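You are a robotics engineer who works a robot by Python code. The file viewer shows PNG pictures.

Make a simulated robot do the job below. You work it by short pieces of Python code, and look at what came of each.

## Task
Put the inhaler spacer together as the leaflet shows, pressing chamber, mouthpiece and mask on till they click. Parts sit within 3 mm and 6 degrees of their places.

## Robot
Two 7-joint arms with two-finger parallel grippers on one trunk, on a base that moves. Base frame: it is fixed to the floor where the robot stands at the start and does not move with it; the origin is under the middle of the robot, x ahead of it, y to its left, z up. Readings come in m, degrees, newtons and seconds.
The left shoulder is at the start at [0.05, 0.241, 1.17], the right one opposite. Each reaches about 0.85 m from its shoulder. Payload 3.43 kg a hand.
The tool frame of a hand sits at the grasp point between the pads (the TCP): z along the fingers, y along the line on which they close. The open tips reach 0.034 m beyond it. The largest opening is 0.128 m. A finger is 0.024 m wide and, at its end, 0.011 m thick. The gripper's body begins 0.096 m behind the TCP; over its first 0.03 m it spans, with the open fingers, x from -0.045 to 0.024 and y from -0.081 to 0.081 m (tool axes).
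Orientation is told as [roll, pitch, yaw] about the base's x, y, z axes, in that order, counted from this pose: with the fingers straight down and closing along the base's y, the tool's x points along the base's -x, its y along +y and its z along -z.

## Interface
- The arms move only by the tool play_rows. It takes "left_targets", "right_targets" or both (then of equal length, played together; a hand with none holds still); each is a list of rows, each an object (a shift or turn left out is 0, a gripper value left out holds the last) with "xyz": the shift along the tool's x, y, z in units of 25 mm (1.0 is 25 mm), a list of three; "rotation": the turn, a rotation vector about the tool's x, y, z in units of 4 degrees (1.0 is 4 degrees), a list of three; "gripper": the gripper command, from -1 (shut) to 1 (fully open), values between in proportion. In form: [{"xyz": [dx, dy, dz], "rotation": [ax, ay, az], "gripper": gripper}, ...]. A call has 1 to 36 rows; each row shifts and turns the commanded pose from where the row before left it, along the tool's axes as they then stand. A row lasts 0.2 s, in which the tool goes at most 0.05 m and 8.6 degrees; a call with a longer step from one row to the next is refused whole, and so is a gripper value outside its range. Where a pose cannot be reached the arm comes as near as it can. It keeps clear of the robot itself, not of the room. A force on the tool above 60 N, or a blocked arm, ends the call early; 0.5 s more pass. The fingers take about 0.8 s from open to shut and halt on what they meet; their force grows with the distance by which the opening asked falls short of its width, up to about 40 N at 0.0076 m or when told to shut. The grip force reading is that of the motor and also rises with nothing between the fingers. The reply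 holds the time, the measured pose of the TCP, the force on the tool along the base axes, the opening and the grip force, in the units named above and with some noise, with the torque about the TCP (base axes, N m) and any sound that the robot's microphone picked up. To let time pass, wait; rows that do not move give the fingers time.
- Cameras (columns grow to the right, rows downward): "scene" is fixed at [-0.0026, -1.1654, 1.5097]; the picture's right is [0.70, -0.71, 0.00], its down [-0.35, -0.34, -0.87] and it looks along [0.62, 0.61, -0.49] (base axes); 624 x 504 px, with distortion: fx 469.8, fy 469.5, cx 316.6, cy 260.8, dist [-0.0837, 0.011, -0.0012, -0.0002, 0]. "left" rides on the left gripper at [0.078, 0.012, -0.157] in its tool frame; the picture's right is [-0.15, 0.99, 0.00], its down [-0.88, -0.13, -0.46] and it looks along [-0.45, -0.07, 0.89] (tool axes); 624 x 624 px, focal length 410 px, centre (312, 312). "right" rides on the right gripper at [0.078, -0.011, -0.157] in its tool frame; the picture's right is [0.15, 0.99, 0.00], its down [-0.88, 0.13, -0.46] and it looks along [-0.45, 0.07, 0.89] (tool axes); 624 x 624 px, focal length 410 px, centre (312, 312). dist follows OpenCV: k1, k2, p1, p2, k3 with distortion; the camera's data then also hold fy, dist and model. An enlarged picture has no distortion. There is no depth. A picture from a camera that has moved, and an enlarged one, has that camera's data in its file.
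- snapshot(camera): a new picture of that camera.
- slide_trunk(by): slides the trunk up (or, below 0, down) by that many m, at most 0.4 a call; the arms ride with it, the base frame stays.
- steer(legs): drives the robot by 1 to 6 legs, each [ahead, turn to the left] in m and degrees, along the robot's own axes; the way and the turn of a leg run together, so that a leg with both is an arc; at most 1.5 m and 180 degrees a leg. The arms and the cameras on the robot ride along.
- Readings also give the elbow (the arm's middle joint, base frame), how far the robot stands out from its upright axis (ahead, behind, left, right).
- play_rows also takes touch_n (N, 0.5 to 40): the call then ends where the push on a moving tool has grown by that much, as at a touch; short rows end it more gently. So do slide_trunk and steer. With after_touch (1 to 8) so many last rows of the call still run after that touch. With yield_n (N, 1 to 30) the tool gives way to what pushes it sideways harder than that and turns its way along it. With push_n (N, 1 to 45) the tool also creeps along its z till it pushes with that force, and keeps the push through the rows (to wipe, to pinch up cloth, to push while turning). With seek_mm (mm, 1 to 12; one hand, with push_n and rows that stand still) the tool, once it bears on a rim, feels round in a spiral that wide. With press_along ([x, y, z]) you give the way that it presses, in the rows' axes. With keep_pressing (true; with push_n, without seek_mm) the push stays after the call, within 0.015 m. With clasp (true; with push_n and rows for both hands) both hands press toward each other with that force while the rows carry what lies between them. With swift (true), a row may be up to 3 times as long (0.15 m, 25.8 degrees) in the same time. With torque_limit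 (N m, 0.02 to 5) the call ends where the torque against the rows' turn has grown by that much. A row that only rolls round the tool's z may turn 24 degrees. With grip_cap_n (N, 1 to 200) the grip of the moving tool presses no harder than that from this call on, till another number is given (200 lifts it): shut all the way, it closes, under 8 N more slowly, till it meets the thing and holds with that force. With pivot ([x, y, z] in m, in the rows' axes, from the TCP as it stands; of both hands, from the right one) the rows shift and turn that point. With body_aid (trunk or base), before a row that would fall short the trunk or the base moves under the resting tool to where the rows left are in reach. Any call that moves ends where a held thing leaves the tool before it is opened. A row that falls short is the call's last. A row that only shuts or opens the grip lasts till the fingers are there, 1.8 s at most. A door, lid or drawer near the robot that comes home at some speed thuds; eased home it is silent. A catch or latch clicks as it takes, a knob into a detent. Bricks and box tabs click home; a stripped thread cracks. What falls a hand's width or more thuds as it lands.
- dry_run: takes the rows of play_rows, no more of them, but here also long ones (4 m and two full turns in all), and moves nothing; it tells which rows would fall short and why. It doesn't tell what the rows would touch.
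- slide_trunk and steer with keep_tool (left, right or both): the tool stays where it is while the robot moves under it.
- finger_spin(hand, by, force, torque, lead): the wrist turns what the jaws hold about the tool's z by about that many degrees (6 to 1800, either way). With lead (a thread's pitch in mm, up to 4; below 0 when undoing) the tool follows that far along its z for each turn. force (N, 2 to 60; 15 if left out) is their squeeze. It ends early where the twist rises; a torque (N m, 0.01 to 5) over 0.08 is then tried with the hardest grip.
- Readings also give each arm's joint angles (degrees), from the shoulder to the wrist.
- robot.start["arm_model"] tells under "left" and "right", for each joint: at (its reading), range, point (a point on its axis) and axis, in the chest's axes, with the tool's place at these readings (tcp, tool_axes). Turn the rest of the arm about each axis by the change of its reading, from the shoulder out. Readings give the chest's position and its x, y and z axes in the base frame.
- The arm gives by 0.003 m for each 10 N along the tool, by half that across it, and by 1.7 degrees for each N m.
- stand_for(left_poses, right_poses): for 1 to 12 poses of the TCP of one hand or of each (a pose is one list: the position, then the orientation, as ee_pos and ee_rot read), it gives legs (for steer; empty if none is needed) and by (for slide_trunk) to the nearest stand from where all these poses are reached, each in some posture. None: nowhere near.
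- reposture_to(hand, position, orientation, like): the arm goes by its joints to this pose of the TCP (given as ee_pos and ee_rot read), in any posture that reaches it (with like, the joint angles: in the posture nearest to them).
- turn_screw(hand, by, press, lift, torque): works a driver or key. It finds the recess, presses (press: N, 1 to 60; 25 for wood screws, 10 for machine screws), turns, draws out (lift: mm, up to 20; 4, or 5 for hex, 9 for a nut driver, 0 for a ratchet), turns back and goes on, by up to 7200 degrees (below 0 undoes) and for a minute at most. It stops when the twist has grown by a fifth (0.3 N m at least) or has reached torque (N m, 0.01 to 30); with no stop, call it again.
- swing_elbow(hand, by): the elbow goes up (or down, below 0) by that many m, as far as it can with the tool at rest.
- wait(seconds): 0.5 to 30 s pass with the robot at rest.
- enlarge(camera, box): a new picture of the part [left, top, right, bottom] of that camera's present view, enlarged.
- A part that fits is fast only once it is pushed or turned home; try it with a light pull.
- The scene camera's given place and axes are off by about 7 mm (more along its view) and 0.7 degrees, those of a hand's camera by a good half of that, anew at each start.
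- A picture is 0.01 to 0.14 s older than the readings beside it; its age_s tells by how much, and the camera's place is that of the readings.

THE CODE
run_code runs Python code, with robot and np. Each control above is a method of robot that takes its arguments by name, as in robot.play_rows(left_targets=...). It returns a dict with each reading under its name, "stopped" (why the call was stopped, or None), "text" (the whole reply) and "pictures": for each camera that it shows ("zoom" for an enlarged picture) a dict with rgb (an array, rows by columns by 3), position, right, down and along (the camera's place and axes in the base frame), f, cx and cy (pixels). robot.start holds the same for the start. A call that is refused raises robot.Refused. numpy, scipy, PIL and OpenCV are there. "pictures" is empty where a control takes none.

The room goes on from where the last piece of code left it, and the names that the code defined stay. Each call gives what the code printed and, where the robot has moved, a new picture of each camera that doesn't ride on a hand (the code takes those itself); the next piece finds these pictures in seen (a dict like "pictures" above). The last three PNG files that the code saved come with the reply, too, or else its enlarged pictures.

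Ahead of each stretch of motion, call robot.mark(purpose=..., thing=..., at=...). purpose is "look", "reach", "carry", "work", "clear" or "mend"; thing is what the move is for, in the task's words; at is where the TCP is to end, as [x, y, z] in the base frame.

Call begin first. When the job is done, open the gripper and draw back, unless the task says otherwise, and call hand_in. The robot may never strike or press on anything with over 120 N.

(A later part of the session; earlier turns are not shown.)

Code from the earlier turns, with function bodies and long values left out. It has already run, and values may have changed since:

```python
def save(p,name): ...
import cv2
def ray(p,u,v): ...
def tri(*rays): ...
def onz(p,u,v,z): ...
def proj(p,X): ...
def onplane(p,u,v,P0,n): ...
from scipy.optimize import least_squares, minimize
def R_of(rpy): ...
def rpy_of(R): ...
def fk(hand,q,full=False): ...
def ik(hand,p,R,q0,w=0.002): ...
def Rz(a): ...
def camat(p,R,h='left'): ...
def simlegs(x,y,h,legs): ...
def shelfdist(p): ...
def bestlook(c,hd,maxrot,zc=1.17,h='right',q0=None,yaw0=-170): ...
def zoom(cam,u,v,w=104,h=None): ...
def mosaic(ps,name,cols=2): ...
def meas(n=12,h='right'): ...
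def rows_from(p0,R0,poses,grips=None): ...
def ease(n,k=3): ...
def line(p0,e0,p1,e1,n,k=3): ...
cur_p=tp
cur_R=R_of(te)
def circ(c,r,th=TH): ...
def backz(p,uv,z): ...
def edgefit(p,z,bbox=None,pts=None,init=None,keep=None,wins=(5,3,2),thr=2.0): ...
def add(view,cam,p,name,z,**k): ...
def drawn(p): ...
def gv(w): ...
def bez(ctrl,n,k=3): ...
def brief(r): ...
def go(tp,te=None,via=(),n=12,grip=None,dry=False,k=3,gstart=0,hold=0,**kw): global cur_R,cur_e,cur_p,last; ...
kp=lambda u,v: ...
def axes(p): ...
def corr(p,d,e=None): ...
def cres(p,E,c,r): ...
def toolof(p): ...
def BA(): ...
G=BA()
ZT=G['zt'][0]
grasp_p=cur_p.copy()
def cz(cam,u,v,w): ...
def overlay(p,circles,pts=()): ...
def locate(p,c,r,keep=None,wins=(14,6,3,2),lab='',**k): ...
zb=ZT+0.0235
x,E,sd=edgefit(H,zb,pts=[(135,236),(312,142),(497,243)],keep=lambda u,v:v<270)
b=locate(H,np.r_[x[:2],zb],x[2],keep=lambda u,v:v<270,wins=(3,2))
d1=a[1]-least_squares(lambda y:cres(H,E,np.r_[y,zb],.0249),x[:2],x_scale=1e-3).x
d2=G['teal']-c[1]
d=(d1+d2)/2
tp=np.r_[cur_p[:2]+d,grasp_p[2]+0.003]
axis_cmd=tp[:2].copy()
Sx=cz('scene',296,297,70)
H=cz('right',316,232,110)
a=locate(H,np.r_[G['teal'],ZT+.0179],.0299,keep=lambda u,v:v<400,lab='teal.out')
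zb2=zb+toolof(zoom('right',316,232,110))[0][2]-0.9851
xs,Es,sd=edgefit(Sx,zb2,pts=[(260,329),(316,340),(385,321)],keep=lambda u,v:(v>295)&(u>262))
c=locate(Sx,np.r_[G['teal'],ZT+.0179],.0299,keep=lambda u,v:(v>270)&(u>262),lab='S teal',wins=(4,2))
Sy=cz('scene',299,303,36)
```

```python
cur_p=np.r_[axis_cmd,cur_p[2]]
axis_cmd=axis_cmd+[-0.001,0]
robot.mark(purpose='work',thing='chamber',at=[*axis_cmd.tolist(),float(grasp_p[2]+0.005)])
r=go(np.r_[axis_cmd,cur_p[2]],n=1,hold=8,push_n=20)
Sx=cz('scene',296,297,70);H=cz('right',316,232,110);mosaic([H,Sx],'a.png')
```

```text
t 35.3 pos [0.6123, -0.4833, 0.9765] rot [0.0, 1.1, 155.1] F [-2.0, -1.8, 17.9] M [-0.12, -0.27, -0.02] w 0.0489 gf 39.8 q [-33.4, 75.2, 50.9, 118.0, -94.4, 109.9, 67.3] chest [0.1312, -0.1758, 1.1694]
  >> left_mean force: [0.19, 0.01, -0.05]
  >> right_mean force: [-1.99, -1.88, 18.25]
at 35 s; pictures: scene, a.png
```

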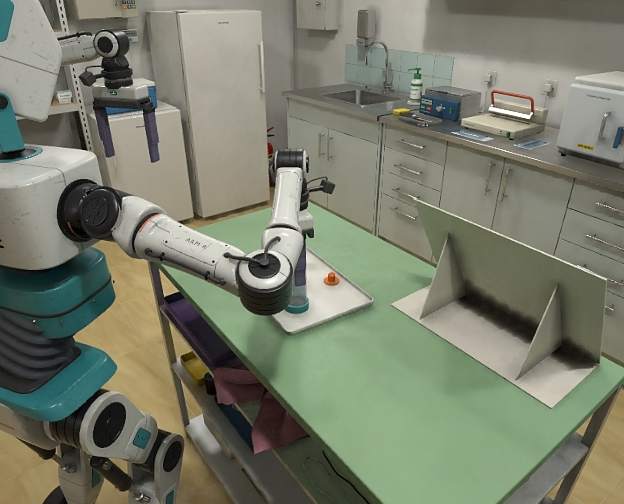

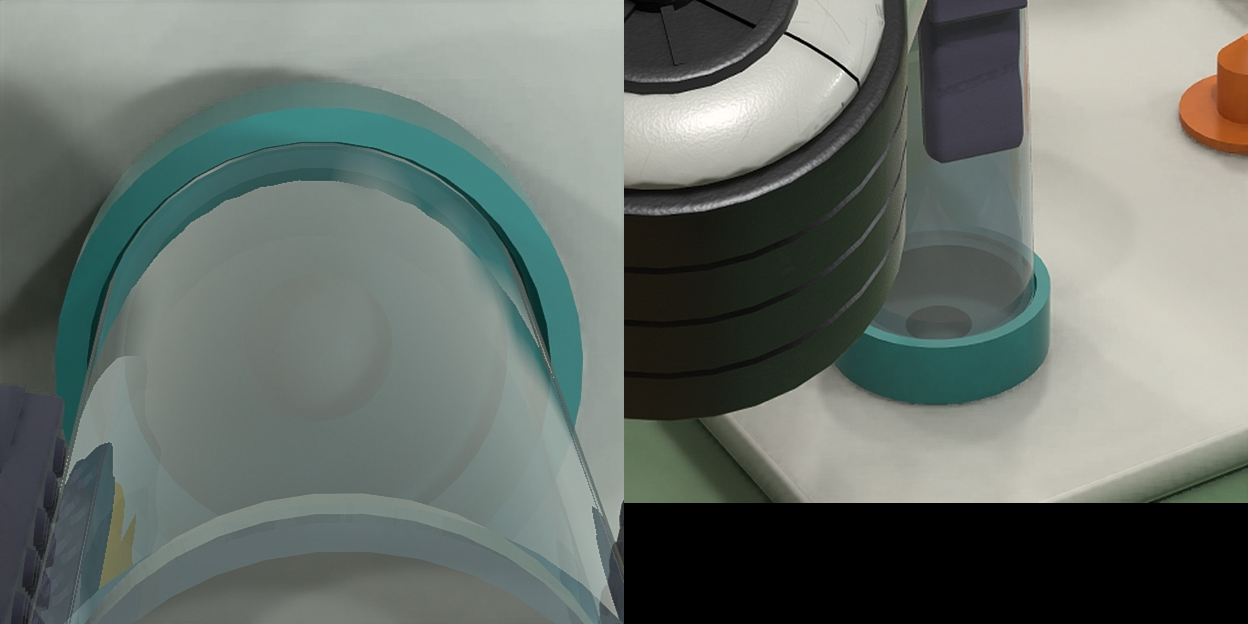

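```python
robot.mark(purpose='mend',thing='chamber',at=[*axis_cmd.tolist(),0.978])
cur_p=np.r_[axis_cmd,0.9765-0.0055]
r=go(cur_p+[0,0,0.0065],n=2,hold=1)
Hraw=zoom('right',316,232,110);print(toolof(Hraw)[0])
Sx=cz('scene',296,297,70);H=corr(Hraw,G['right'])
a=locate(H,np.r_[G['teal'],ZT+.0179],.0299,keep=lambda u,v:v<400,lab='teal.out')
zb2=zb+toolof(Hraw)[0][2]-0.9851-(a[2][2]-0.8812)
Ech=E
cb=least_squares(lambda y:cres(H,Ech,np.r_[y,zb2],.0249),x[:2],x_scale=1e-3).x
print('zb2',zb2-ZT,cb,'needed',a[1]-cb)
c=locate(Sx,np.r_[G['teal'],ZT+.0179],.0299,keep=lambda u,v:(v>270)&(u>262),lab='S teal',wins=(4,2))
mosaic([H,Sx],'a.png')
```

```text
t 36.0 pos [0.6116, -0.4834, 0.9769] rot [-0.2, 0.6, 155.1] F [1.3, -0.3, 8.4] M [0.0, -0.2, 0.0] w 0.0489 gf 40.0 q [-33.1, 75.2, 50.9, 117.6, -94.0, 110.2, 67.1] chest [0.1317, -0.1768, 1.1699]
[ 0.6118 -0.483   0.9777]
teal.out free r [ 0.6108 -0.4824  0.0299] 93 0.3 | fixed [ 0.6108 -0.4824] 0.33 | free z [ 0.6107 -0.4823  0.8819]
zb2 0.015435736342324757 [ 0.6117 -0.4822] needed [-0.0009 -0.0001]
S teal free r [ 0.611  -0.4826  0.0296] 61 0.31 | fixed [ 0.611  -0.4822] 0.32 | free z [ 0.6178 -0.4752  0.8752]
at 36 s; pictures: scene, a.png
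```

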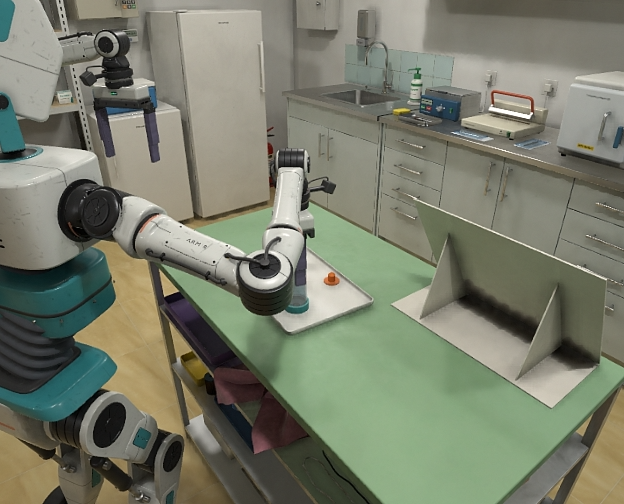

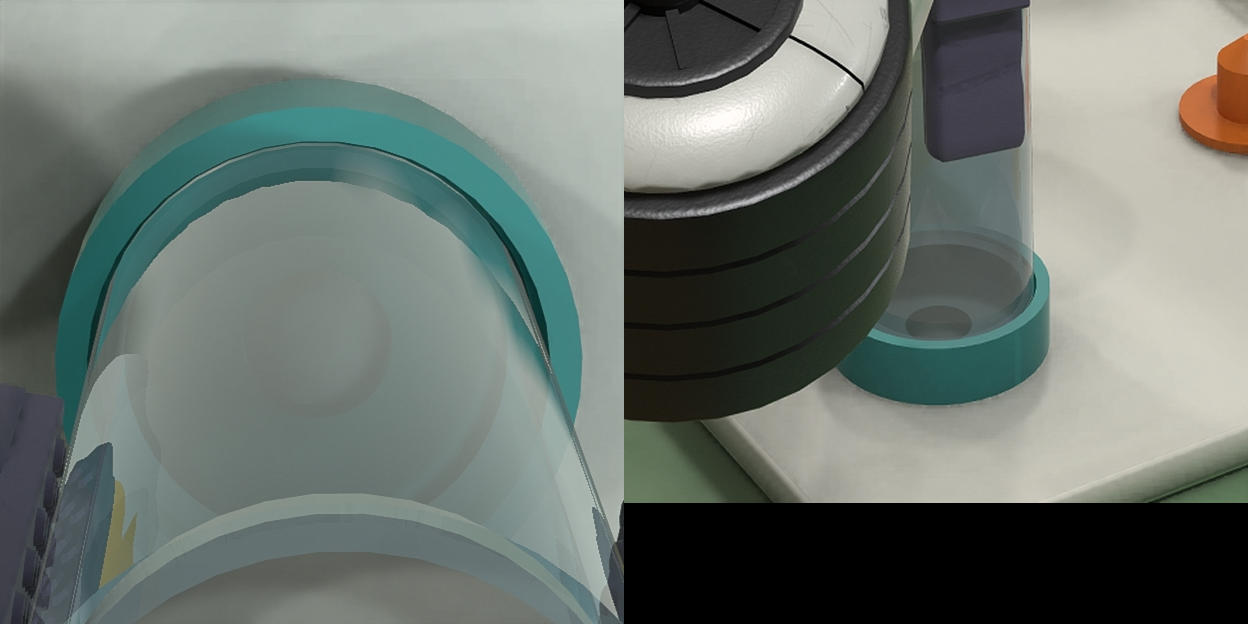

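```python
cur_p=np.r_[axis_cmd,0.9769-0.005]
r=go(cur_p+[0,0,0.006],n=2,hold=1)
def chk():
    global H,Sx
    Hraw=zoom('right',316,232,110);print(toolof(Hraw)[0])
    Sx=cz('scene',296,297,70);H=corr(Hraw,G['right'])
    a=locate(H,np.r_[G['teal'],ZT+.0179],.0299,keep=lambda u,v:v<400,lab='teal.out')
    zb2=zb+toolof(Hraw)[0][2]-0.9851-(a[2][2]-0.8812)
    cb=least_squares(lambda y:cres(H,Ech,np.r_[y,zb2],.0249),x[:2],x_scale=1e-3).x
    print('zb2',zb2-ZT,cb,'needed',a[1]-cb)
    c=locate(Sx,np.r_[G['teal'],ZT+.0179],.0299,keep=lambda u,v:(v>270)&(u>262),lab='S teal',wins=(4,2))
    mosaic([H,Sx],'a.png')
chk()
```

```text
t 36.8 pos [0.6103, -0.4829, 0.9794] rot [0.1, -0.1, 155.0] F [1.0, -0.6, -0.3] M [-0.01, -0.01, 0.02] w 0.0489 gf 39.5 q [-32.8, 75.5, 51.0, 117.3, -93.2, 110.9, 67.2] chest [0.1321, -0.1771, 1.1699]
[ 0.6107 -0.4838  0.9797]
teal.out free r [ 0.6104 -0.483   0.0298] 99 0.31 | fixed [ 0.6103 -0.483 ] 0.39 | free z [ 0.6103 -0.483   0.8816]
zb2 0.01767873802239528 [ 0.6094 -0.483 ] needed [0.001 0.   ]
S teal free r [ 0.6104 -0.4826  0.0299] 60 0.24 | fixed [ 0.6104 -0.4827] 0.19 | free z [ 0.6102 -0.4829  0.8823]
at 37 s; pictures: scene, a.png
```

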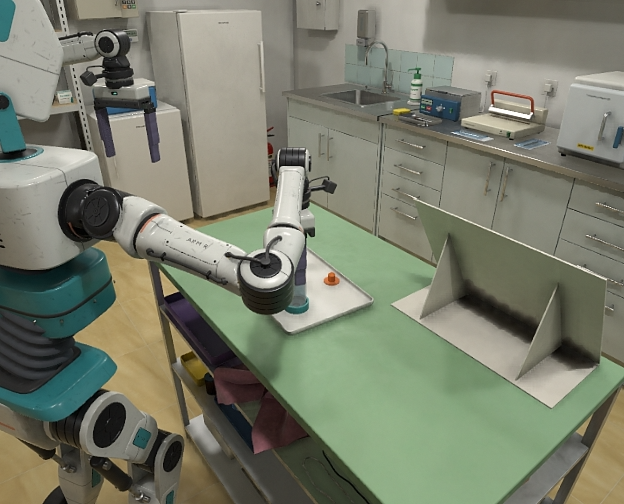

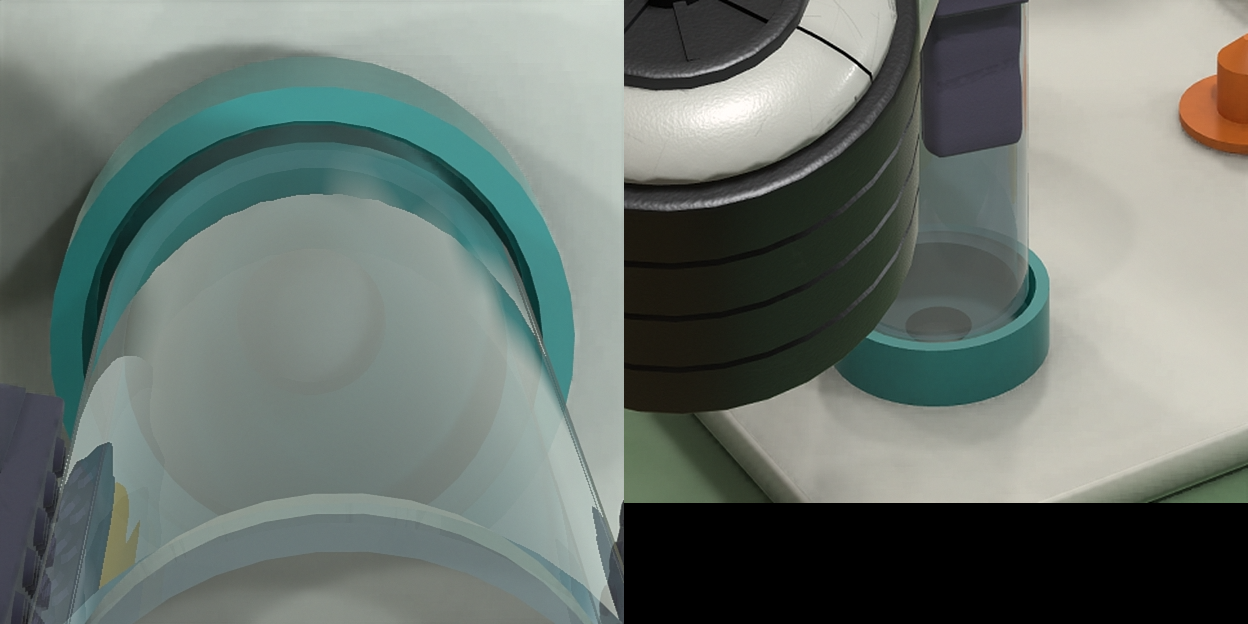

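```python
cur_p=np.r_[axis_cmd,0.9798]
axis_cmd=axis_cmd+[0.0006,0]
tp=np.r_[axis_cmd,0.964]
robot.mark(purpose='carry',thing='chamber',at=tp.tolist())
r=go(tp,via=[np.r_[tp[:2],cur_p[2]],np.r_[tp[:2],cur_p[2]-0.001]],n=9,touch_n=5)
chk()
```

```text
t 39.2 pos [0.6119, -0.4835, 0.9662] rot [0.1, 0.0, 155.0] F [-0.5, 0.3, -0.5] M [-0.01, 0.0, -0.02] w 0.0489 gf 39.3 q [-33.4, 74.9, 49.4, 117.5, -94.6, 109.1, 67.0] chest [0.1322, -0.1771, 1.17]
  >> heard: snap
  >> stopped in row 9 (right hand): the force on the tool changed by as much as was asked; the commanded pose now lies on the row's line, as far along as the tool got
[ 0.6119 -0.483   0.9674]
teal.out free r [ 0.6107 -0.4825  0.0299] 88 0.32 | fixed [ 0.6107 -0.4825] 0.35 | free z [ 0.6107 -0.4825  0.882 ]
zb2 0.005041119822823958 [ 0.6106 -0.4824] needed [ 0.0002 -0.0002]
S teal free r [ 0.611  -0.4819  0.0297] 60 0.28 | fixed [ 0.611  -0.4817] 0.24 | free z [ 0.6142 -0.4783  0.8788]
at 39 s; pictures: scene, a.png
```

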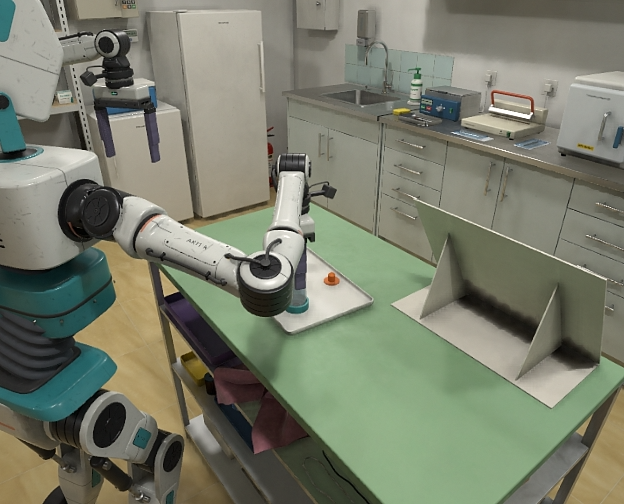

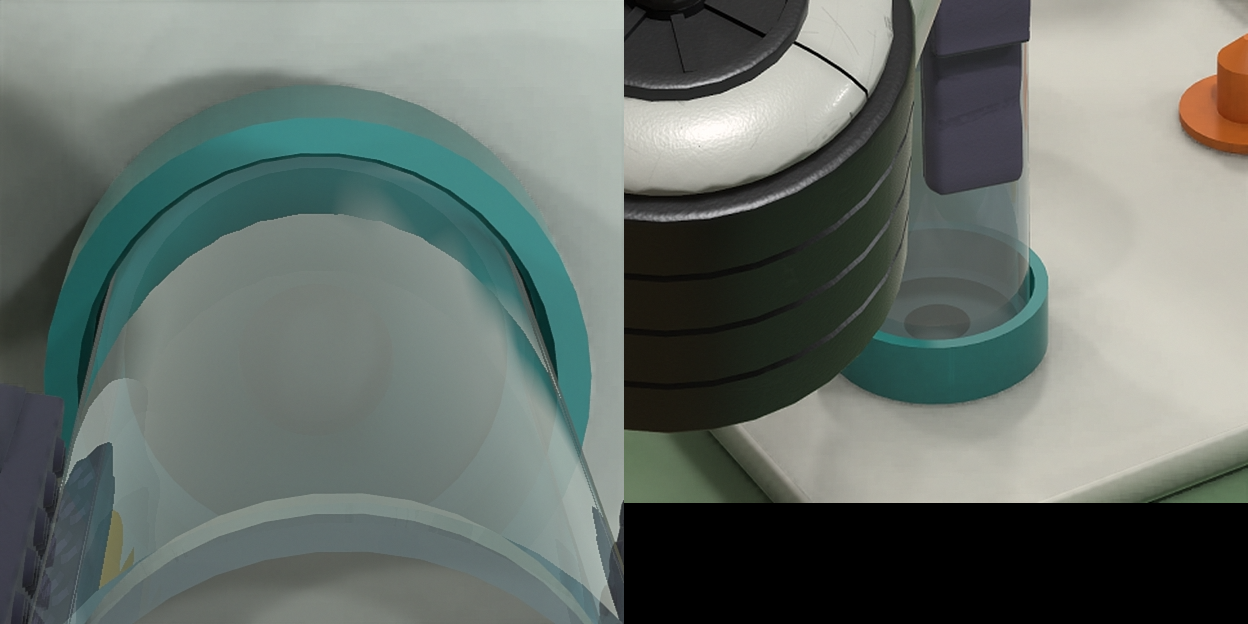

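```python
cur_p=np.r_[axis_cmd,0.967]
robot.mark(purpose='work',thing='chamber',at=(cur_p+[0,0,0.004]).tolist())
r=go(cur_p+[0,0,0.004],n=2)
chk()
```

```text
t 39.8 pos [0.6138, -0.4824, 0.9727] rot [0.1, 0.0, 155.0] F [0.2, -0.2, -0.2] M [0.02, 0.01, 0.0] w 0.0489 gf 40.1 q [-33.1, 75.2, 49.8, 117.4, -94.2, 109.6, 67.1] chest [0.1322, -0.1771, 1.17]
[ 0.6122 -0.4827  0.9727]
teal.out free r [ 0.6093 -0.4818  0.0305] 89 0.32 | fixed [ 0.6101 -0.482 ] 2.32 | free z [ 0.611  -0.4822  0.8873]
zb2 0.005033942317249296 [ 0.6098 -0.4818] needed [ 0.0003 -0.0002]
numpy/_core/_methods.py:222: RuntimeWarning: Degrees of freedom <= 0 for slice
  ret = _var(a, axis=axis, dtype=dtype, out=out, ddof=ddof,
numpy/_core/_methods.py:180: RuntimeWarning: invalid value encountered in divide
  arrmean = um.true_divide(arrmean, div, out=arrmean,
numpy/_core/_methods.py:214: RuntimeWarning: invalid value encountered in scalar divide
  ret = ret.dtype.type(ret / rcount)
S teal free r [-98.1203  97.7148 139.2794] 0 nan | fixed [-98.1203  97.7148] nan | free z [-98.1203  97.7148   0.8821]
at 40 s; pictures: scene, a.png
```

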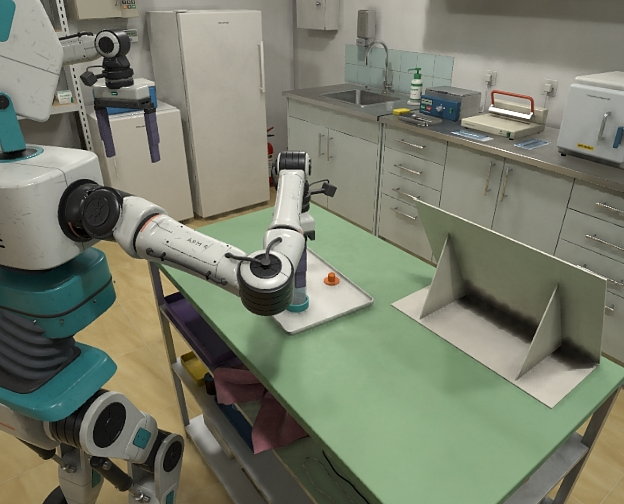

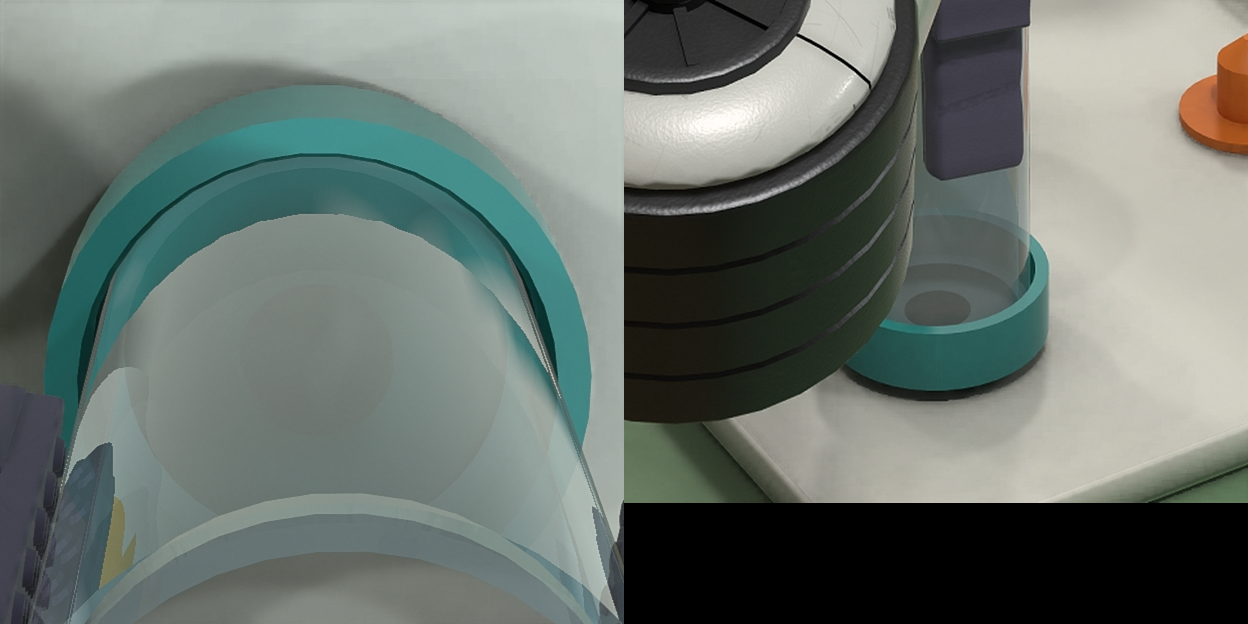

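```python
tp=cur_p-[0,0,0.0056]
robot.mark(purpose='carry',thing='chamber',at=tp.tolist())
r=go(tp,n=3)
robot.mark(purpose='clear',thing='chamber',at=tp.tolist())
r=go(tp,n=1,grip=gv(0.08))
tx=cur_R[:,0];ty=cur_R[:,1]
tp=np.r_[G['valve']+[0,-0.0005],ZT+0.034+0.04]
via=[cur_p+0.07*tx+[0,0,0.005],tp+[-0.01,-0.01,0.035]]
Pp,_=bez([cur_p,*via,tp],11)
print([(round((p-cur_p)@tx,3),round((p-cur_p)@ty,3)) for p in Pp])
assert all(abs((p-cur_p)@ty)<0.007 or (p-cur_p)@tx>0.045 for p in Pp)
robot.mark(purpose='reach',thing='valve',at=tp.tolist())
r=go(tp,via=via,n=11,grip=gv(0.045),gstart=6)
R7=robot.snapshot(camera='right')['pictures']['right']; save(R7,'r.png');print(cur_p,toolof(R7)[0],rpy_of(toolof(R7)[1]))
uv=proj(corr(R7,G['right']),np.r_[G['valve'],ZT+0.01])[0]
H=cz('right',uv[0],uv[1],104);Sv=cz('scene',332,268,70);St=cz('scene',296,275,100);mosaic([H,Sv,St],'a.png',3)
```

```text
t 40.6 pos [0.6127, -0.4832, 0.9667] rot [0.2, 0.0, 155.0] F [-0.7, -0.7, 3.0] M [-0.03, -0.01, 0.0] w 0.0489 gf 40.0 q [-33.3, 74.9, 49.2, 117.5, -94.7, 109.0, 67.0] chest [0.1319, -0.177, 1.1701]
t 41.6 pos [0.612, -0.4816, 0.9653] rot [0.3, 0.0, 155.2] F [0.2, 0.7, 0.2] M [0.0, 0.01, -0.02] w 0.0796 gf 0.2 q [-33.4, 74.8, 49.1, 117.6, -94.9, 108.9, 67.0] chest [0.1322, -0.1771, 1.17]
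  >> left_mean force: [-0.32, -0.24, 0.24]
  >> right_mean force: [-0.03, -0.15, 1.24]
[(np.float64(0.004), np.float64(-0.0)), (np.float64(0.015), np.float64(-0.001)), (np.float64(0.031), np.float64(-0.004)), (np.float64(0.049), np.float64(-0.011)), (np.float64(0.065), np.float64(-0.02)), (np.float64(0.08), np.float64(-0.031)), (np.float64(0.094), np.float64(-0.043)), (np.float64(0.106), np.float64(-0.057)), (np.float64(0.114), np.float64(-0.068)), (np.float64(0.117), np.float64(-0.074)), (np.float64(0.118), np.float64(-0.076))]
t 44.1 pos [0.7522, -0.4636, 0.939] rot [-0.1, -0.1, 155.1] F [-0.1, 0.5, 0.8] M [0.01, 0.04, -0.02] w 0.0448 gf 0.0 q [-47.5, 108.4, 35.5, 84.1, -76.0, 78.2, 55.2] chest [0.1322, -0.1771, 1.17]
[ 0.7511 -0.4655  0.9382] [ 0.7521 -0.4639  0.9386] [  0.0172  -0.1188 155.1413]
at 44 s; pictures: scene, r.png, a.png
```

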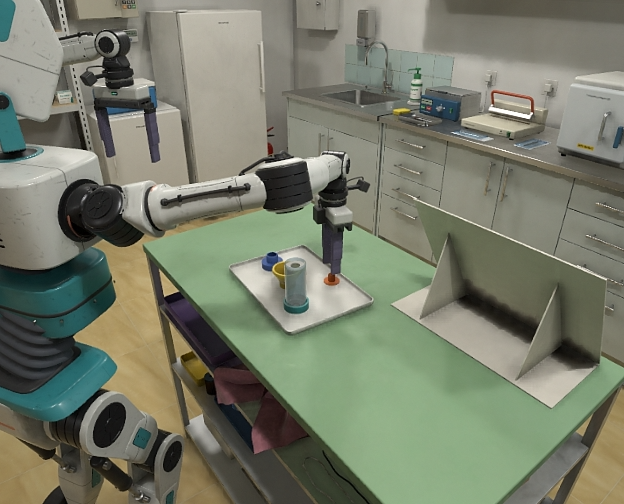

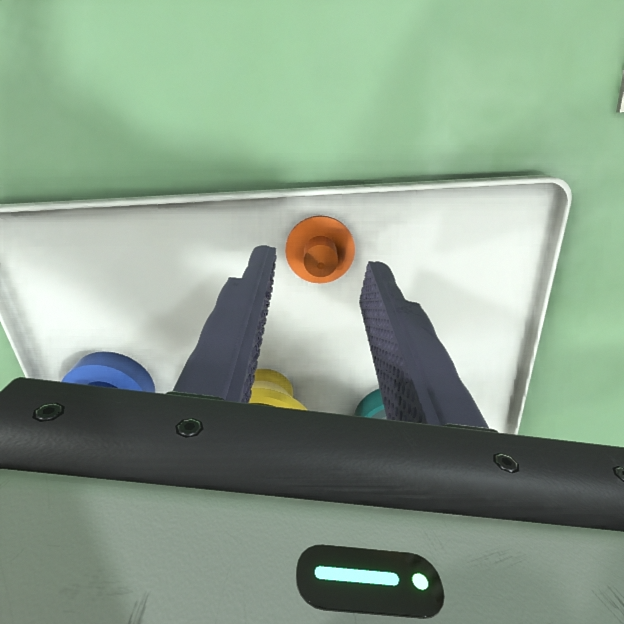

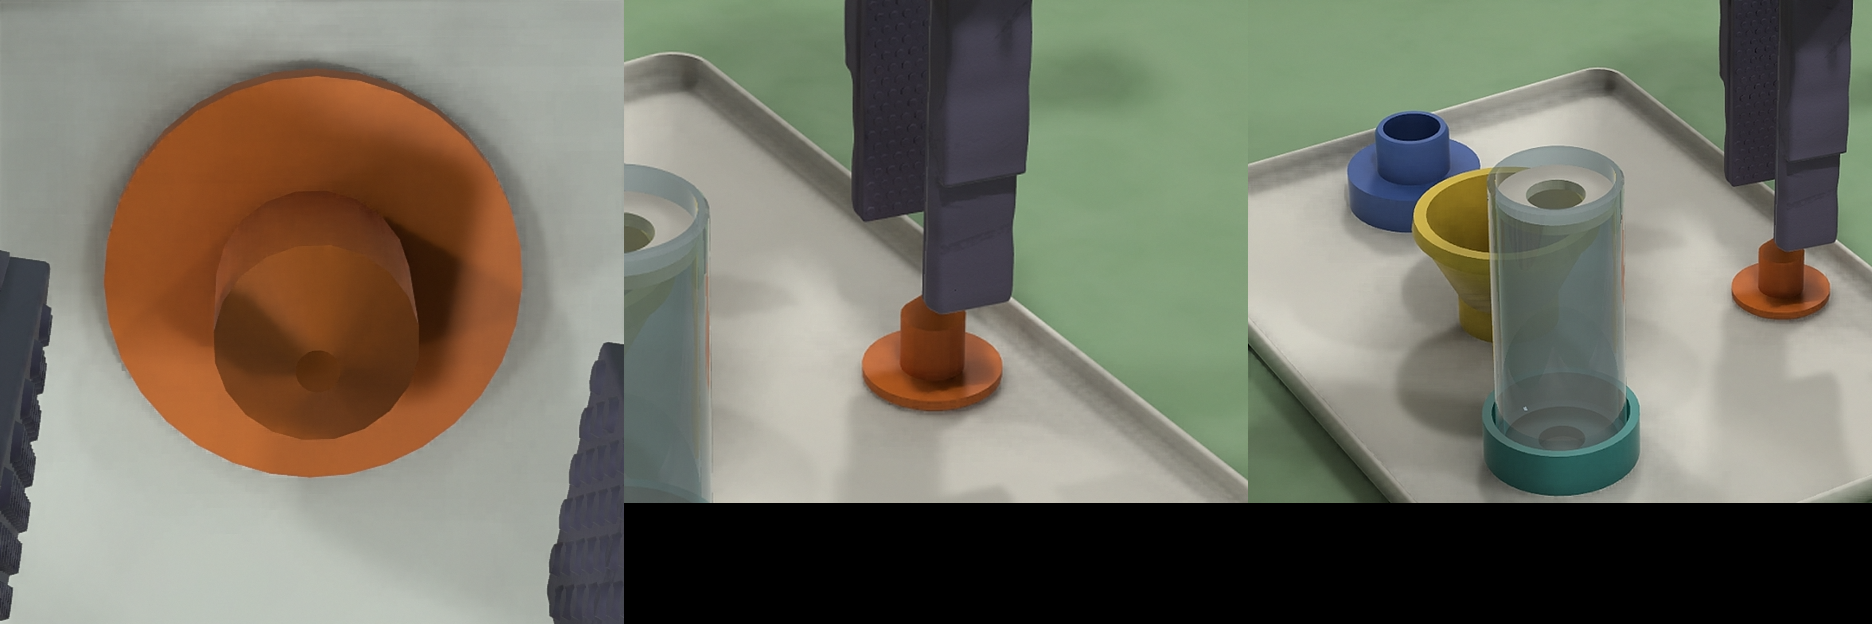

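```python
def toolc(h):
    return toolof(h)
t7,Rt7=toolof(R7)
xv,Ev,sd=edgefit(H,ZT+.0037,bbox=[104,75,522,477]);print(xv,sd)
vf=least_squares(lambda y:cres(H,Ev,y,.0205),np.r_[xv[:2],ZT+.0037],x_scale=1e-3).x;print('flange',vf,'rel tool',vf-t7)
xs,Es,sd=edgefit(H,ZT+.021,bbox=[213,244,419,439]);print(xs,sd)
s=least_squares(lambda y:cres(H,Es,np.r_[vf[:2],y[0]],y[1]),[ZT+.021,.0095],x_scale=1e-3);print('stem top above flange top',s.x[0]-vf[2],s.x[1],s.fun.std())
print('finger corner in scene',proj(Sv,t7+Rt7@[-0.0115,-0.023,0.034]),proj(Sv,t7+Rt7@[0.0115,-0.023,0.034]))
c1=locate(St,np.r_[G['teal'],ZT+.0179],.0299,keep=lambda u,v:v>400,lab='teal',wins=(6,3,2))
c2=locate(St,np.r_[c1[1],ZT+.1125],.0109,lab='hole',wins=(5,3,2))
c3=locate(St,np.r_[c1[1],ZT+.1186],.0249,keep=lambda u,v:v<180,lab='rim',wins=(4,3,2))
mosaic([overlay(H,[],[Ev,Es]),overlay(St,[],[c1[3],c2[3],c3[3]]),overlay(Sv,[],[proj(Sv,t7+Rt7@[-0.0115,-0.023,0.034])])],'a.png',3)
```

```text
[ 0.7522 -0.4653  0.0204] 0.3852397510509373
flange [ 0.7519 -0.4652  0.8669] rel tool [-0.0001 -0.0013 -0.0717]
[ 0.7523 -0.4653  0.0094] 0.41240429622014096
stem top above flange top 0.017090939634324065 0.009454192992292101 0.4126969381303663
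finger corner in scene [[243.2364 221.5419]] [[316.3725 208.0754]]
teal free r [ 0.6108 -0.4819  0.0299] 100 0.19 | fixed [ 0.6108 -0.4819] 0.17 | free z [ 0.611  -0.4817  0.8818]
hole free r [ 0.6113 -0.4815  0.0108] 180 0.25 | fixed [ 0.6113 -0.4815] 0.17 | free z [ 0.6149 -0.4775  0.9735]
rim free r [ 0.6118 -0.4809  0.0245] 92 0.55 | fixed [ 0.6115 -0.4813] 0.42 | free z [ 0.6161 -0.4762  0.979 ]
at 44 s; pictures: a.png
```

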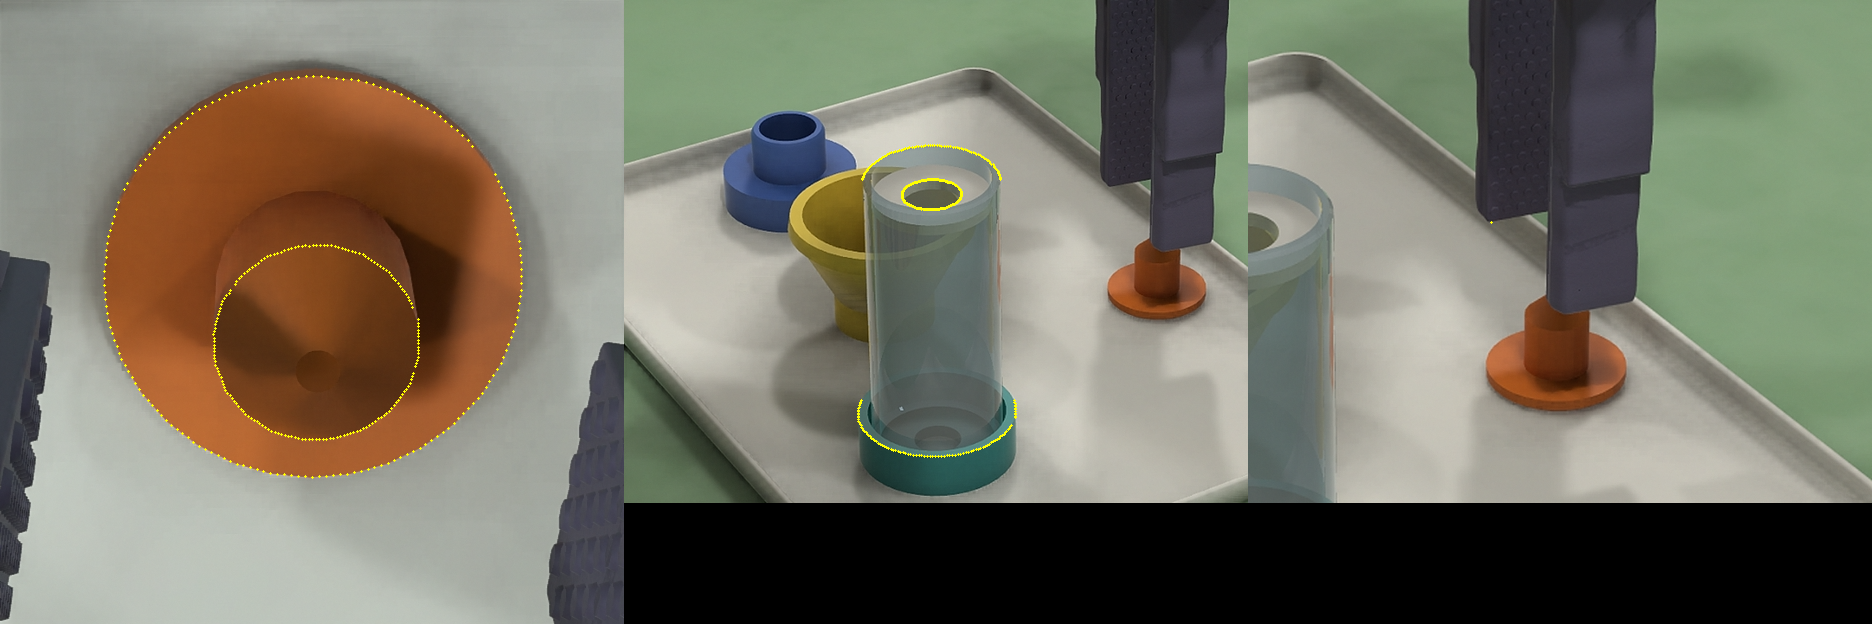

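```python
AX=np.array([0.611,-0.4817])
tp=cur_p+[-0.0003,-0.0012,-0.0317]
robot.mark(purpose='reach',thing='valve',at=tp.tolist())
r=go(tp,n=4,grip=-1,gstart=4,hold=1,grip_cap_n=15);grasp_p=cur_p.copy()
R8=robot.snapshot(camera='right')['pictures']['right'];print(cur_p,toolof(R8)[0],rpy_of(toolof(R8)[1]))
H=cz('right',318,268,130);Sv=cz('scene',332,272,70);mosaic([H,Sv],'a.png')
tp=np.r_[AX+[0.0003,-0.0014],cur_p[2]+0.1186+0.006]
via=[cur_p+[0,0,0.16],tp+[0.0,0,0.07]]
Pp,_=bez([cur_p,*via,tp],15)
print([(round(p[2]-cur_p[2]-0.1186,3),round(np.linalg.norm(p[:2]-AX)-0.046,3)) for p in Pp.tolist()])
go(tp,via=via,n=15,dry=True)
```

```text
t 48.2 pos [0.7512, -0.4654, 0.9064] rot [-0.1, -0.1, 155.1] F [-0.3, -0.5, -0.5] M [0.01, 0.03, -0.01] w 0.0178 gf 12.0 q [-51.1, 108.5, 34.0, 84.2, -76.0, 73.0, 55.2] chest [0.1322, -0.1771, 1.17]
[ 0.7508 -0.4667  0.9065] [ 0.7499 -0.4651  0.9069] [ -0.0242  -0.1136 155.164 ]
[(np.float64(-0.114), np.float64(0.095)), (np.float64(-0.102), np.float64(0.094)), (np.float64(-0.082), np.float64(0.092)), (np.float64(-0.062), np.float64(0.088)), (np.float64(-0.041), np.float64(0.081)), (np.float64(-0.022), np.float64(0.073)), (np.float64(-0.004), np.float64(0.061)), (np.float64(0.012), np.float64(0.047)), (np.float64(0.026), np.float64(0.031)), (np.float64(0.036), np.float64(0.012)), (np.float64(0.04), np.float64(-0.009)), (np.float64(0.036), np.float64(-0.029)), (np.float64(0.023), np.float64(-0.042)), (np.float64(0.011), np.float64(-0.045)), (np.float64(0.006), np.float64(-0.045))]
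every row is in reach maxstep 21.334999661042055
at 48 s; pictures: scene, a.png
```

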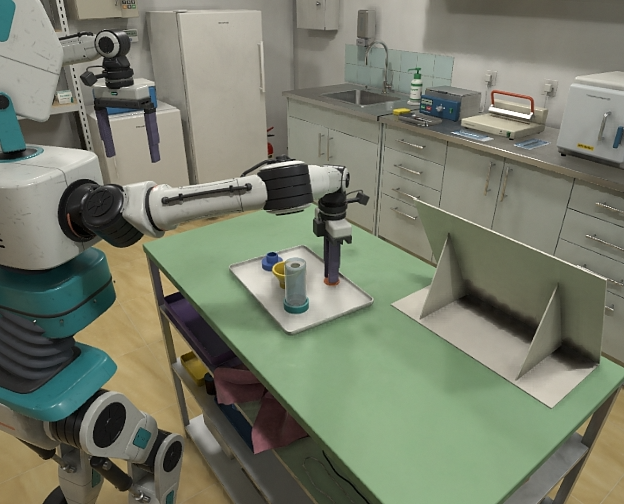

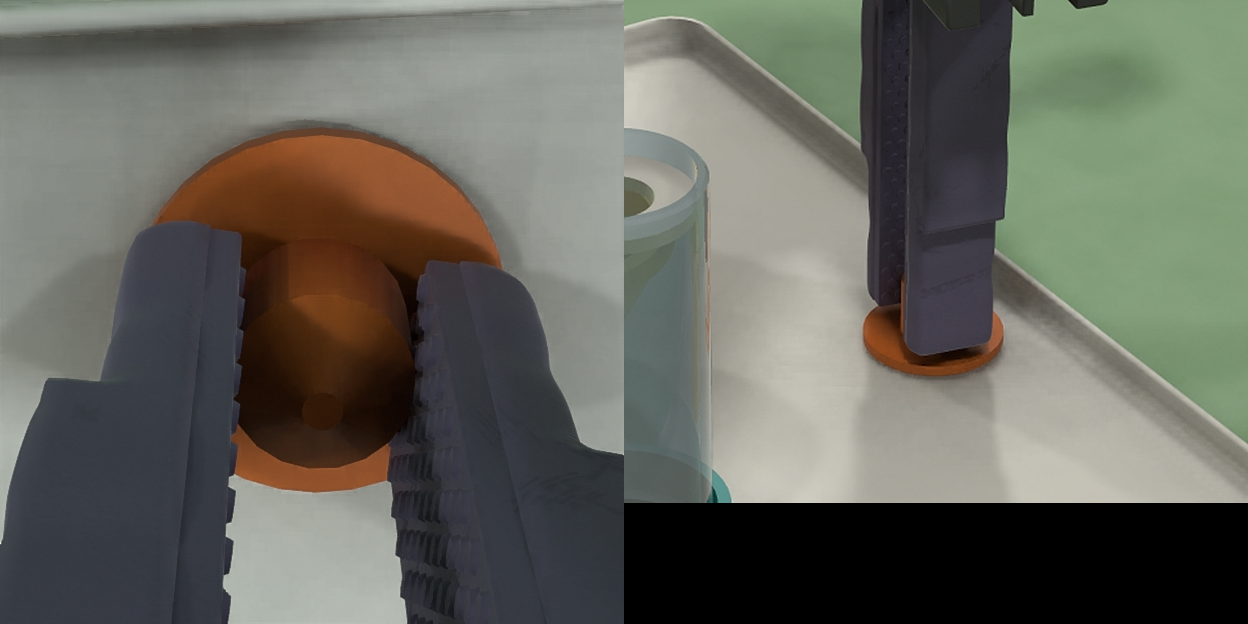

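```python
via=[cur_p+[0,0,0.15],tp+[0.0,0,0.055]]
robot.mark(purpose='carry',thing='valve',at=tp.tolist())
r=go(tp,via=via,n=16,k=4)
R9=robot.snapshot(camera='right')['pictures']['right'];t9,Rt9=toolof(R9);print(cur_p,t9,rpy_of(Rt9))
H=cz('right',318,268,130);Sv=cz('scene',296,262,70);mosaic([H,Sv],'a.png')
```

```text
t 52.0 pos [0.6115, -0.4814, 1.0309] rot [0.0, -0.2, 155.1] F [-0.1, 0.0, -0.7] M [0.04, -0.02, 0.01] w 0.0178 gf 12.1 q [-42.9, 81.5, 66.5, 115.0, -85.5, 113.8, 69.3] chest [0.1322, -0.1771, 1.1703]
[ 0.6113 -0.4831  1.0311] [ 0.6112 -0.4794  1.0307] [ -0.0242  -0.3419 155.118 ]
at 52 s; pictures: scene, a.png
```

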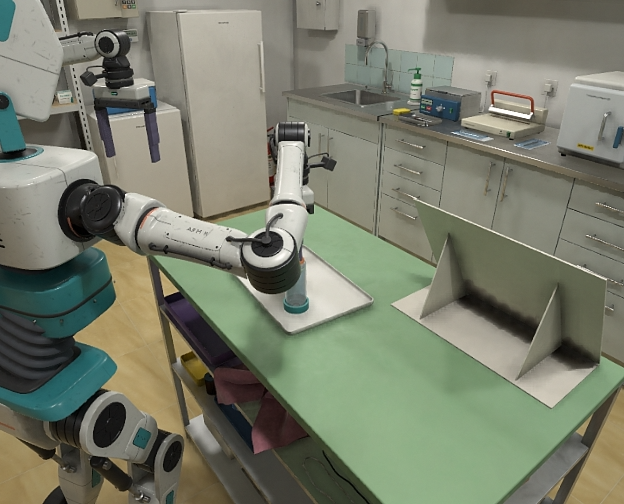

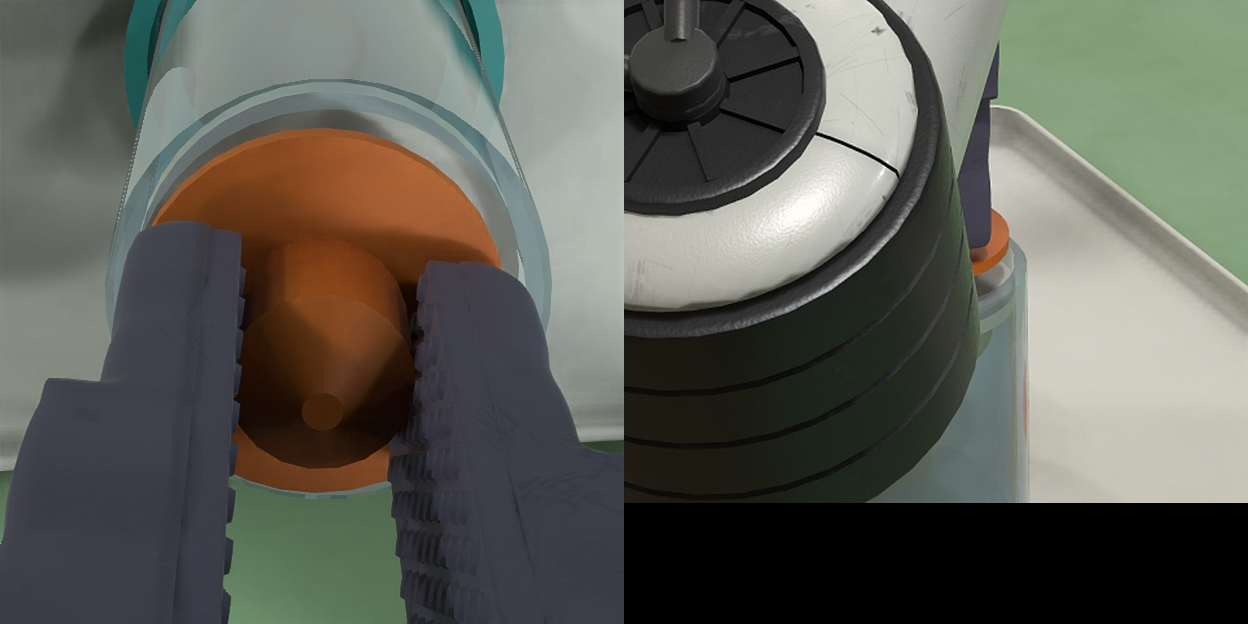

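```python
def free3(p,E,x,z,r): 
    s=least_squares(lambda y:cres(p,E,y,r),np.r_[x[:2],z],x_scale=1e-3);return s.x
kp=lambda u,v:((v<215)|((u>420)&(v<255))|((v>470)&(u>245)&(u<385)))
x1,E1,sd=edgefit(H,t9[2]-0.04,pts=[(165,215),(322,135),(496,256),(320,491)],keep=kp,wins=(3,2,2));f1=free3(H,E1,x1,t9[2]-0.04,.0205);print(x1,len(E1),sd,f1,Rt9.T@(f1-t9))
x3,E3,sd=edgefit(H,f1[2]+0.024,bbox=[301,393,343,430],wins=(2,2));print('tip',x3)
kp=lambda u,v:((v<225)|((u>530)&(v<320))|((u<116)&(v<320))|((v>480)&(u>245)&(u<385)))
x2,E2,sd=edgefit(H,ZT+.1186,pts=[(106,300),(332,79),(551,300),(320,499)],keep=kp,wins=(3,2,2));f2=free3(H,E2,x2,ZT+.1186,.0249);print(x2,len(E2),sd,f2,Rt9.T@(f2-t9))
print('needed',f2-f1)
mosaic([overlay(H,[],[E1,E2,E3]),overlay(Sv,[(np.r_[AX,ZT+.1186],.0249),(np.r_[AX,ZT+.1186]+f1-f2,.0205)])],'a.png')
```

```text
[ 0.6117 -0.4798  0.0206] 76 0.3598341167661032 [ 0.612  -0.4799  0.9915] [0.0012 0.0001 0.0392]
tip [ 0.6121 -0.4799  0.002 ]
[ 0.6109 -0.4808  0.025 ] 111 0.37519972156830816 [ 0.6111 -0.4809  0.9834] [0.0009 0.0014 0.0473]
needed [-0.0008 -0.001  -0.0081]
at 52 s; pictures: a.png
```

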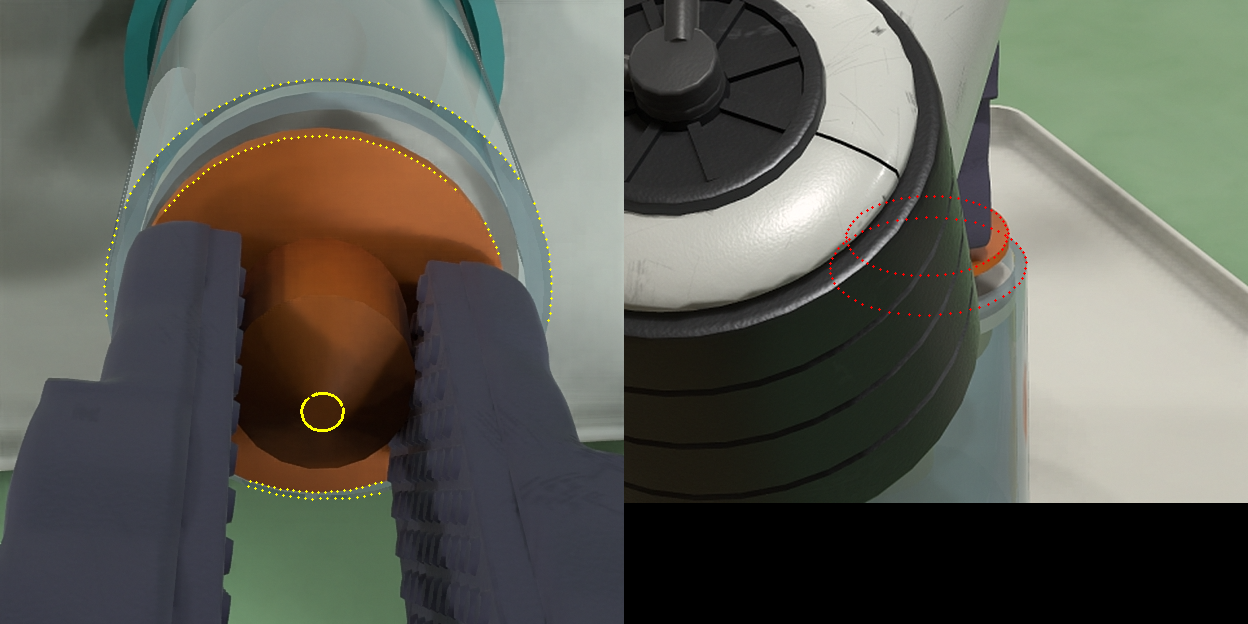

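```python
axis_cmd=cur_p[:2]+[-0.001,-0.001]
tp=np.r_[axis_cmd,cur_p[2]-0.0115]
robot.mark(purpose='carry',thing='valve',at=tp.tolist())
r=go(tp,via=[np.r_[tp[:2],cur_p[2]],np.r_[tp[:2],cur_p[2]-0.001]],n=8,touch_n=3)
R10=robot.snapshot(camera='right')['pictures']['right'];t10,Rt10=toolof(R10);print(cur_p,t10,rpy_of(Rt10))
H=cz('right',318,268,130);Sv=cz('scene',296,262,70);mosaic([H,Sv],'a.png')
```

```text
t 54.0 pos [0.6113, -0.4832, 1.0191] rot [0.0, -0.2, 155.1] F [0.8, -0.3, 0.4] M [0.04, -0.01, 0.04] w 0.0178 gf 12.1 q [-43.4, 80.2, 65.5, 115.7, -86.8, 112.7, 68.6] chest [0.1321, -0.1771, 1.1703]
[ 0.6103 -0.4841  1.0196] [ 0.6109 -0.4834  1.0203] [  0.0708  -0.2463 155.0131]
at 54 s; pictures: scene, a.png
```

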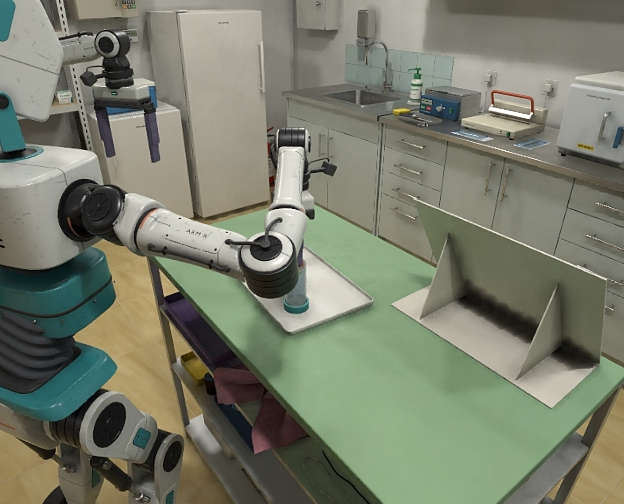

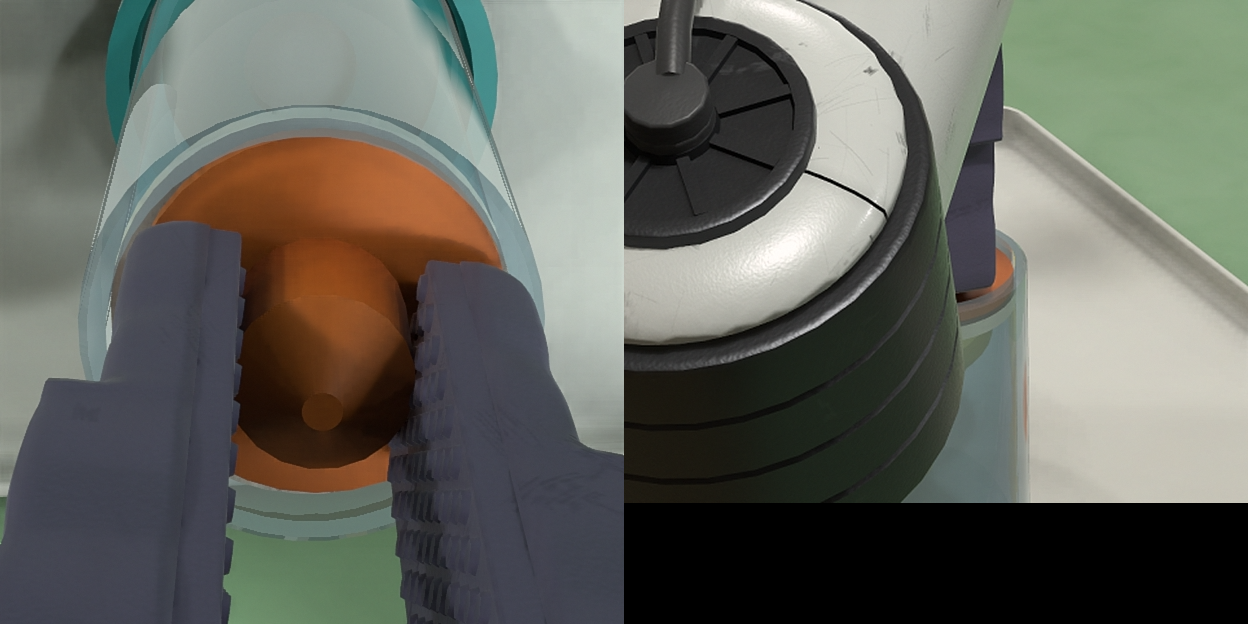

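```python
kp=lambda u,v:((v<235)|((u>525)&(v<320))|((u<100)&(v<370))|((v>510)&(u>245)&(u<385)))
x2,E2,sd=edgefit(H,ZT+.1186,pts=[(79,335),(315,105),(543,310),(305,540)],keep=kp,wins=(3,2,2));f2=free3(H,E2,x2,ZT+.1186,.0249);print(x2,len(E2),sd,f2,Rt10.T@(f2-t10))
f1=free3(H,E1,x1,t10[2]-0.04,.0205);print('rim - flange',f2-f1)
```

```text
[ 0.6113 -0.4829  0.025 ] 97 0.34142108823958284 [ 0.6116 -0.483   0.9836] [ 0.0006 -0.0007  0.0367]
rim - flange [-0.0002  0.0009  0.0026]
at 54 s; pictures: none, as the robot has not moved
```

```python
OFF=np.array([0.0,0.0021])
robot.mark(purpose='clear',thing='valve',at=cur_p.tolist())
r=go(cur_p,n=1,grip=gv(0.056),grip_cap_n=200)
tp=np.r_[G['blue']-OFF,ZT+0.034+0.05]
via=[cur_p+[0,0,0.075],tp+[0,0,0.12]]
Pp,_=bez([cur_p,*via,tp],15,4)
print([(round(p[2]-cur_p[2],3),round(float(np.linalg.norm(p[:2]-cur_p[:2])),3)) for p in Pp])
assert all(p[2]-cur_p[2]>0.026 or not(0.015<np.linalg.norm(p[:2]-cur_p[:2])<0.075) for p in Pp)
robot.mark(purpose='reach',thing='mouthpiece',at=tp.tolist())
r=go(tp,via=via,n=15,k=4)
R11=robot.snapshot(camera='right')['pictures']['right'];t11,Rt11=toolof(R11);print(cur_p,t11,rpy_of(Rt11))
uv=proj(corr(R11,G['right']),np.r_[G['blue'],ZT+0.016])[0]
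H=cz('right',uv[0],uv[1],124);St=cz('scene',290,272,110);Sv=cz('scene',296,262,50);mosaic([H,St,Sv],'a.png',3)
```

```text
t 55.0 pos [0.6113, -0.4833, 1.0191] rot [0.0, -0.2, 155.1] F [0.3, 0.3, 0.4] M [0.0, 0.01, 0.03] w 0.0561 gf 0.1 q [-43.3, 80.2, 65.5, 115.7, -86.8, 112.7, 68.6] chest [0.1322, -0.1771, 1.1703]
  >> left_mean force: [0.08, 0.05, 0.03]
  >> right_mean force: [0.01, 0.13, 0.22]
[(np.float64(0.004), 0.0), (np.float64(0.015), 0.003), (np.float64(0.028), 0.013), (np.float64(0.038), 0.034), (np.float64(0.042), 0.058), (np.float64(0.041), 0.083), (np.float64(0.036), 0.108), (np.float64(0.027), 0.131), (np.float64(0.016), 0.153), (np.float64(-0.0), 0.173), (np.float64(-0.019), 0.188), (np.float64(-0.04), 0.198), (np.float64(-0.056), 0.202), (np.float64(-0.067), 0.203), (np.float64(-0.071), 0.203)]
t 58.3 pos [0.6962, -0.2995, 0.9474] rot [0.1, -0.2, 155.1] F [-0.3, 0.0, 0.6] M [0.0, -0.04, 0.01] w 0.0561 gf 0.1 q [-52.5, 124.0, 41.7, 100.0, -71.9, 72.0, 82.8] chest [0.1319, -0.178, 1.1701]
[ 0.6953 -0.2993  0.9482] [ 0.6959 -0.2979  0.9478] [  0.1153  -0.3015 155.0907]
at 58 s; pictures: scene, a.png
```

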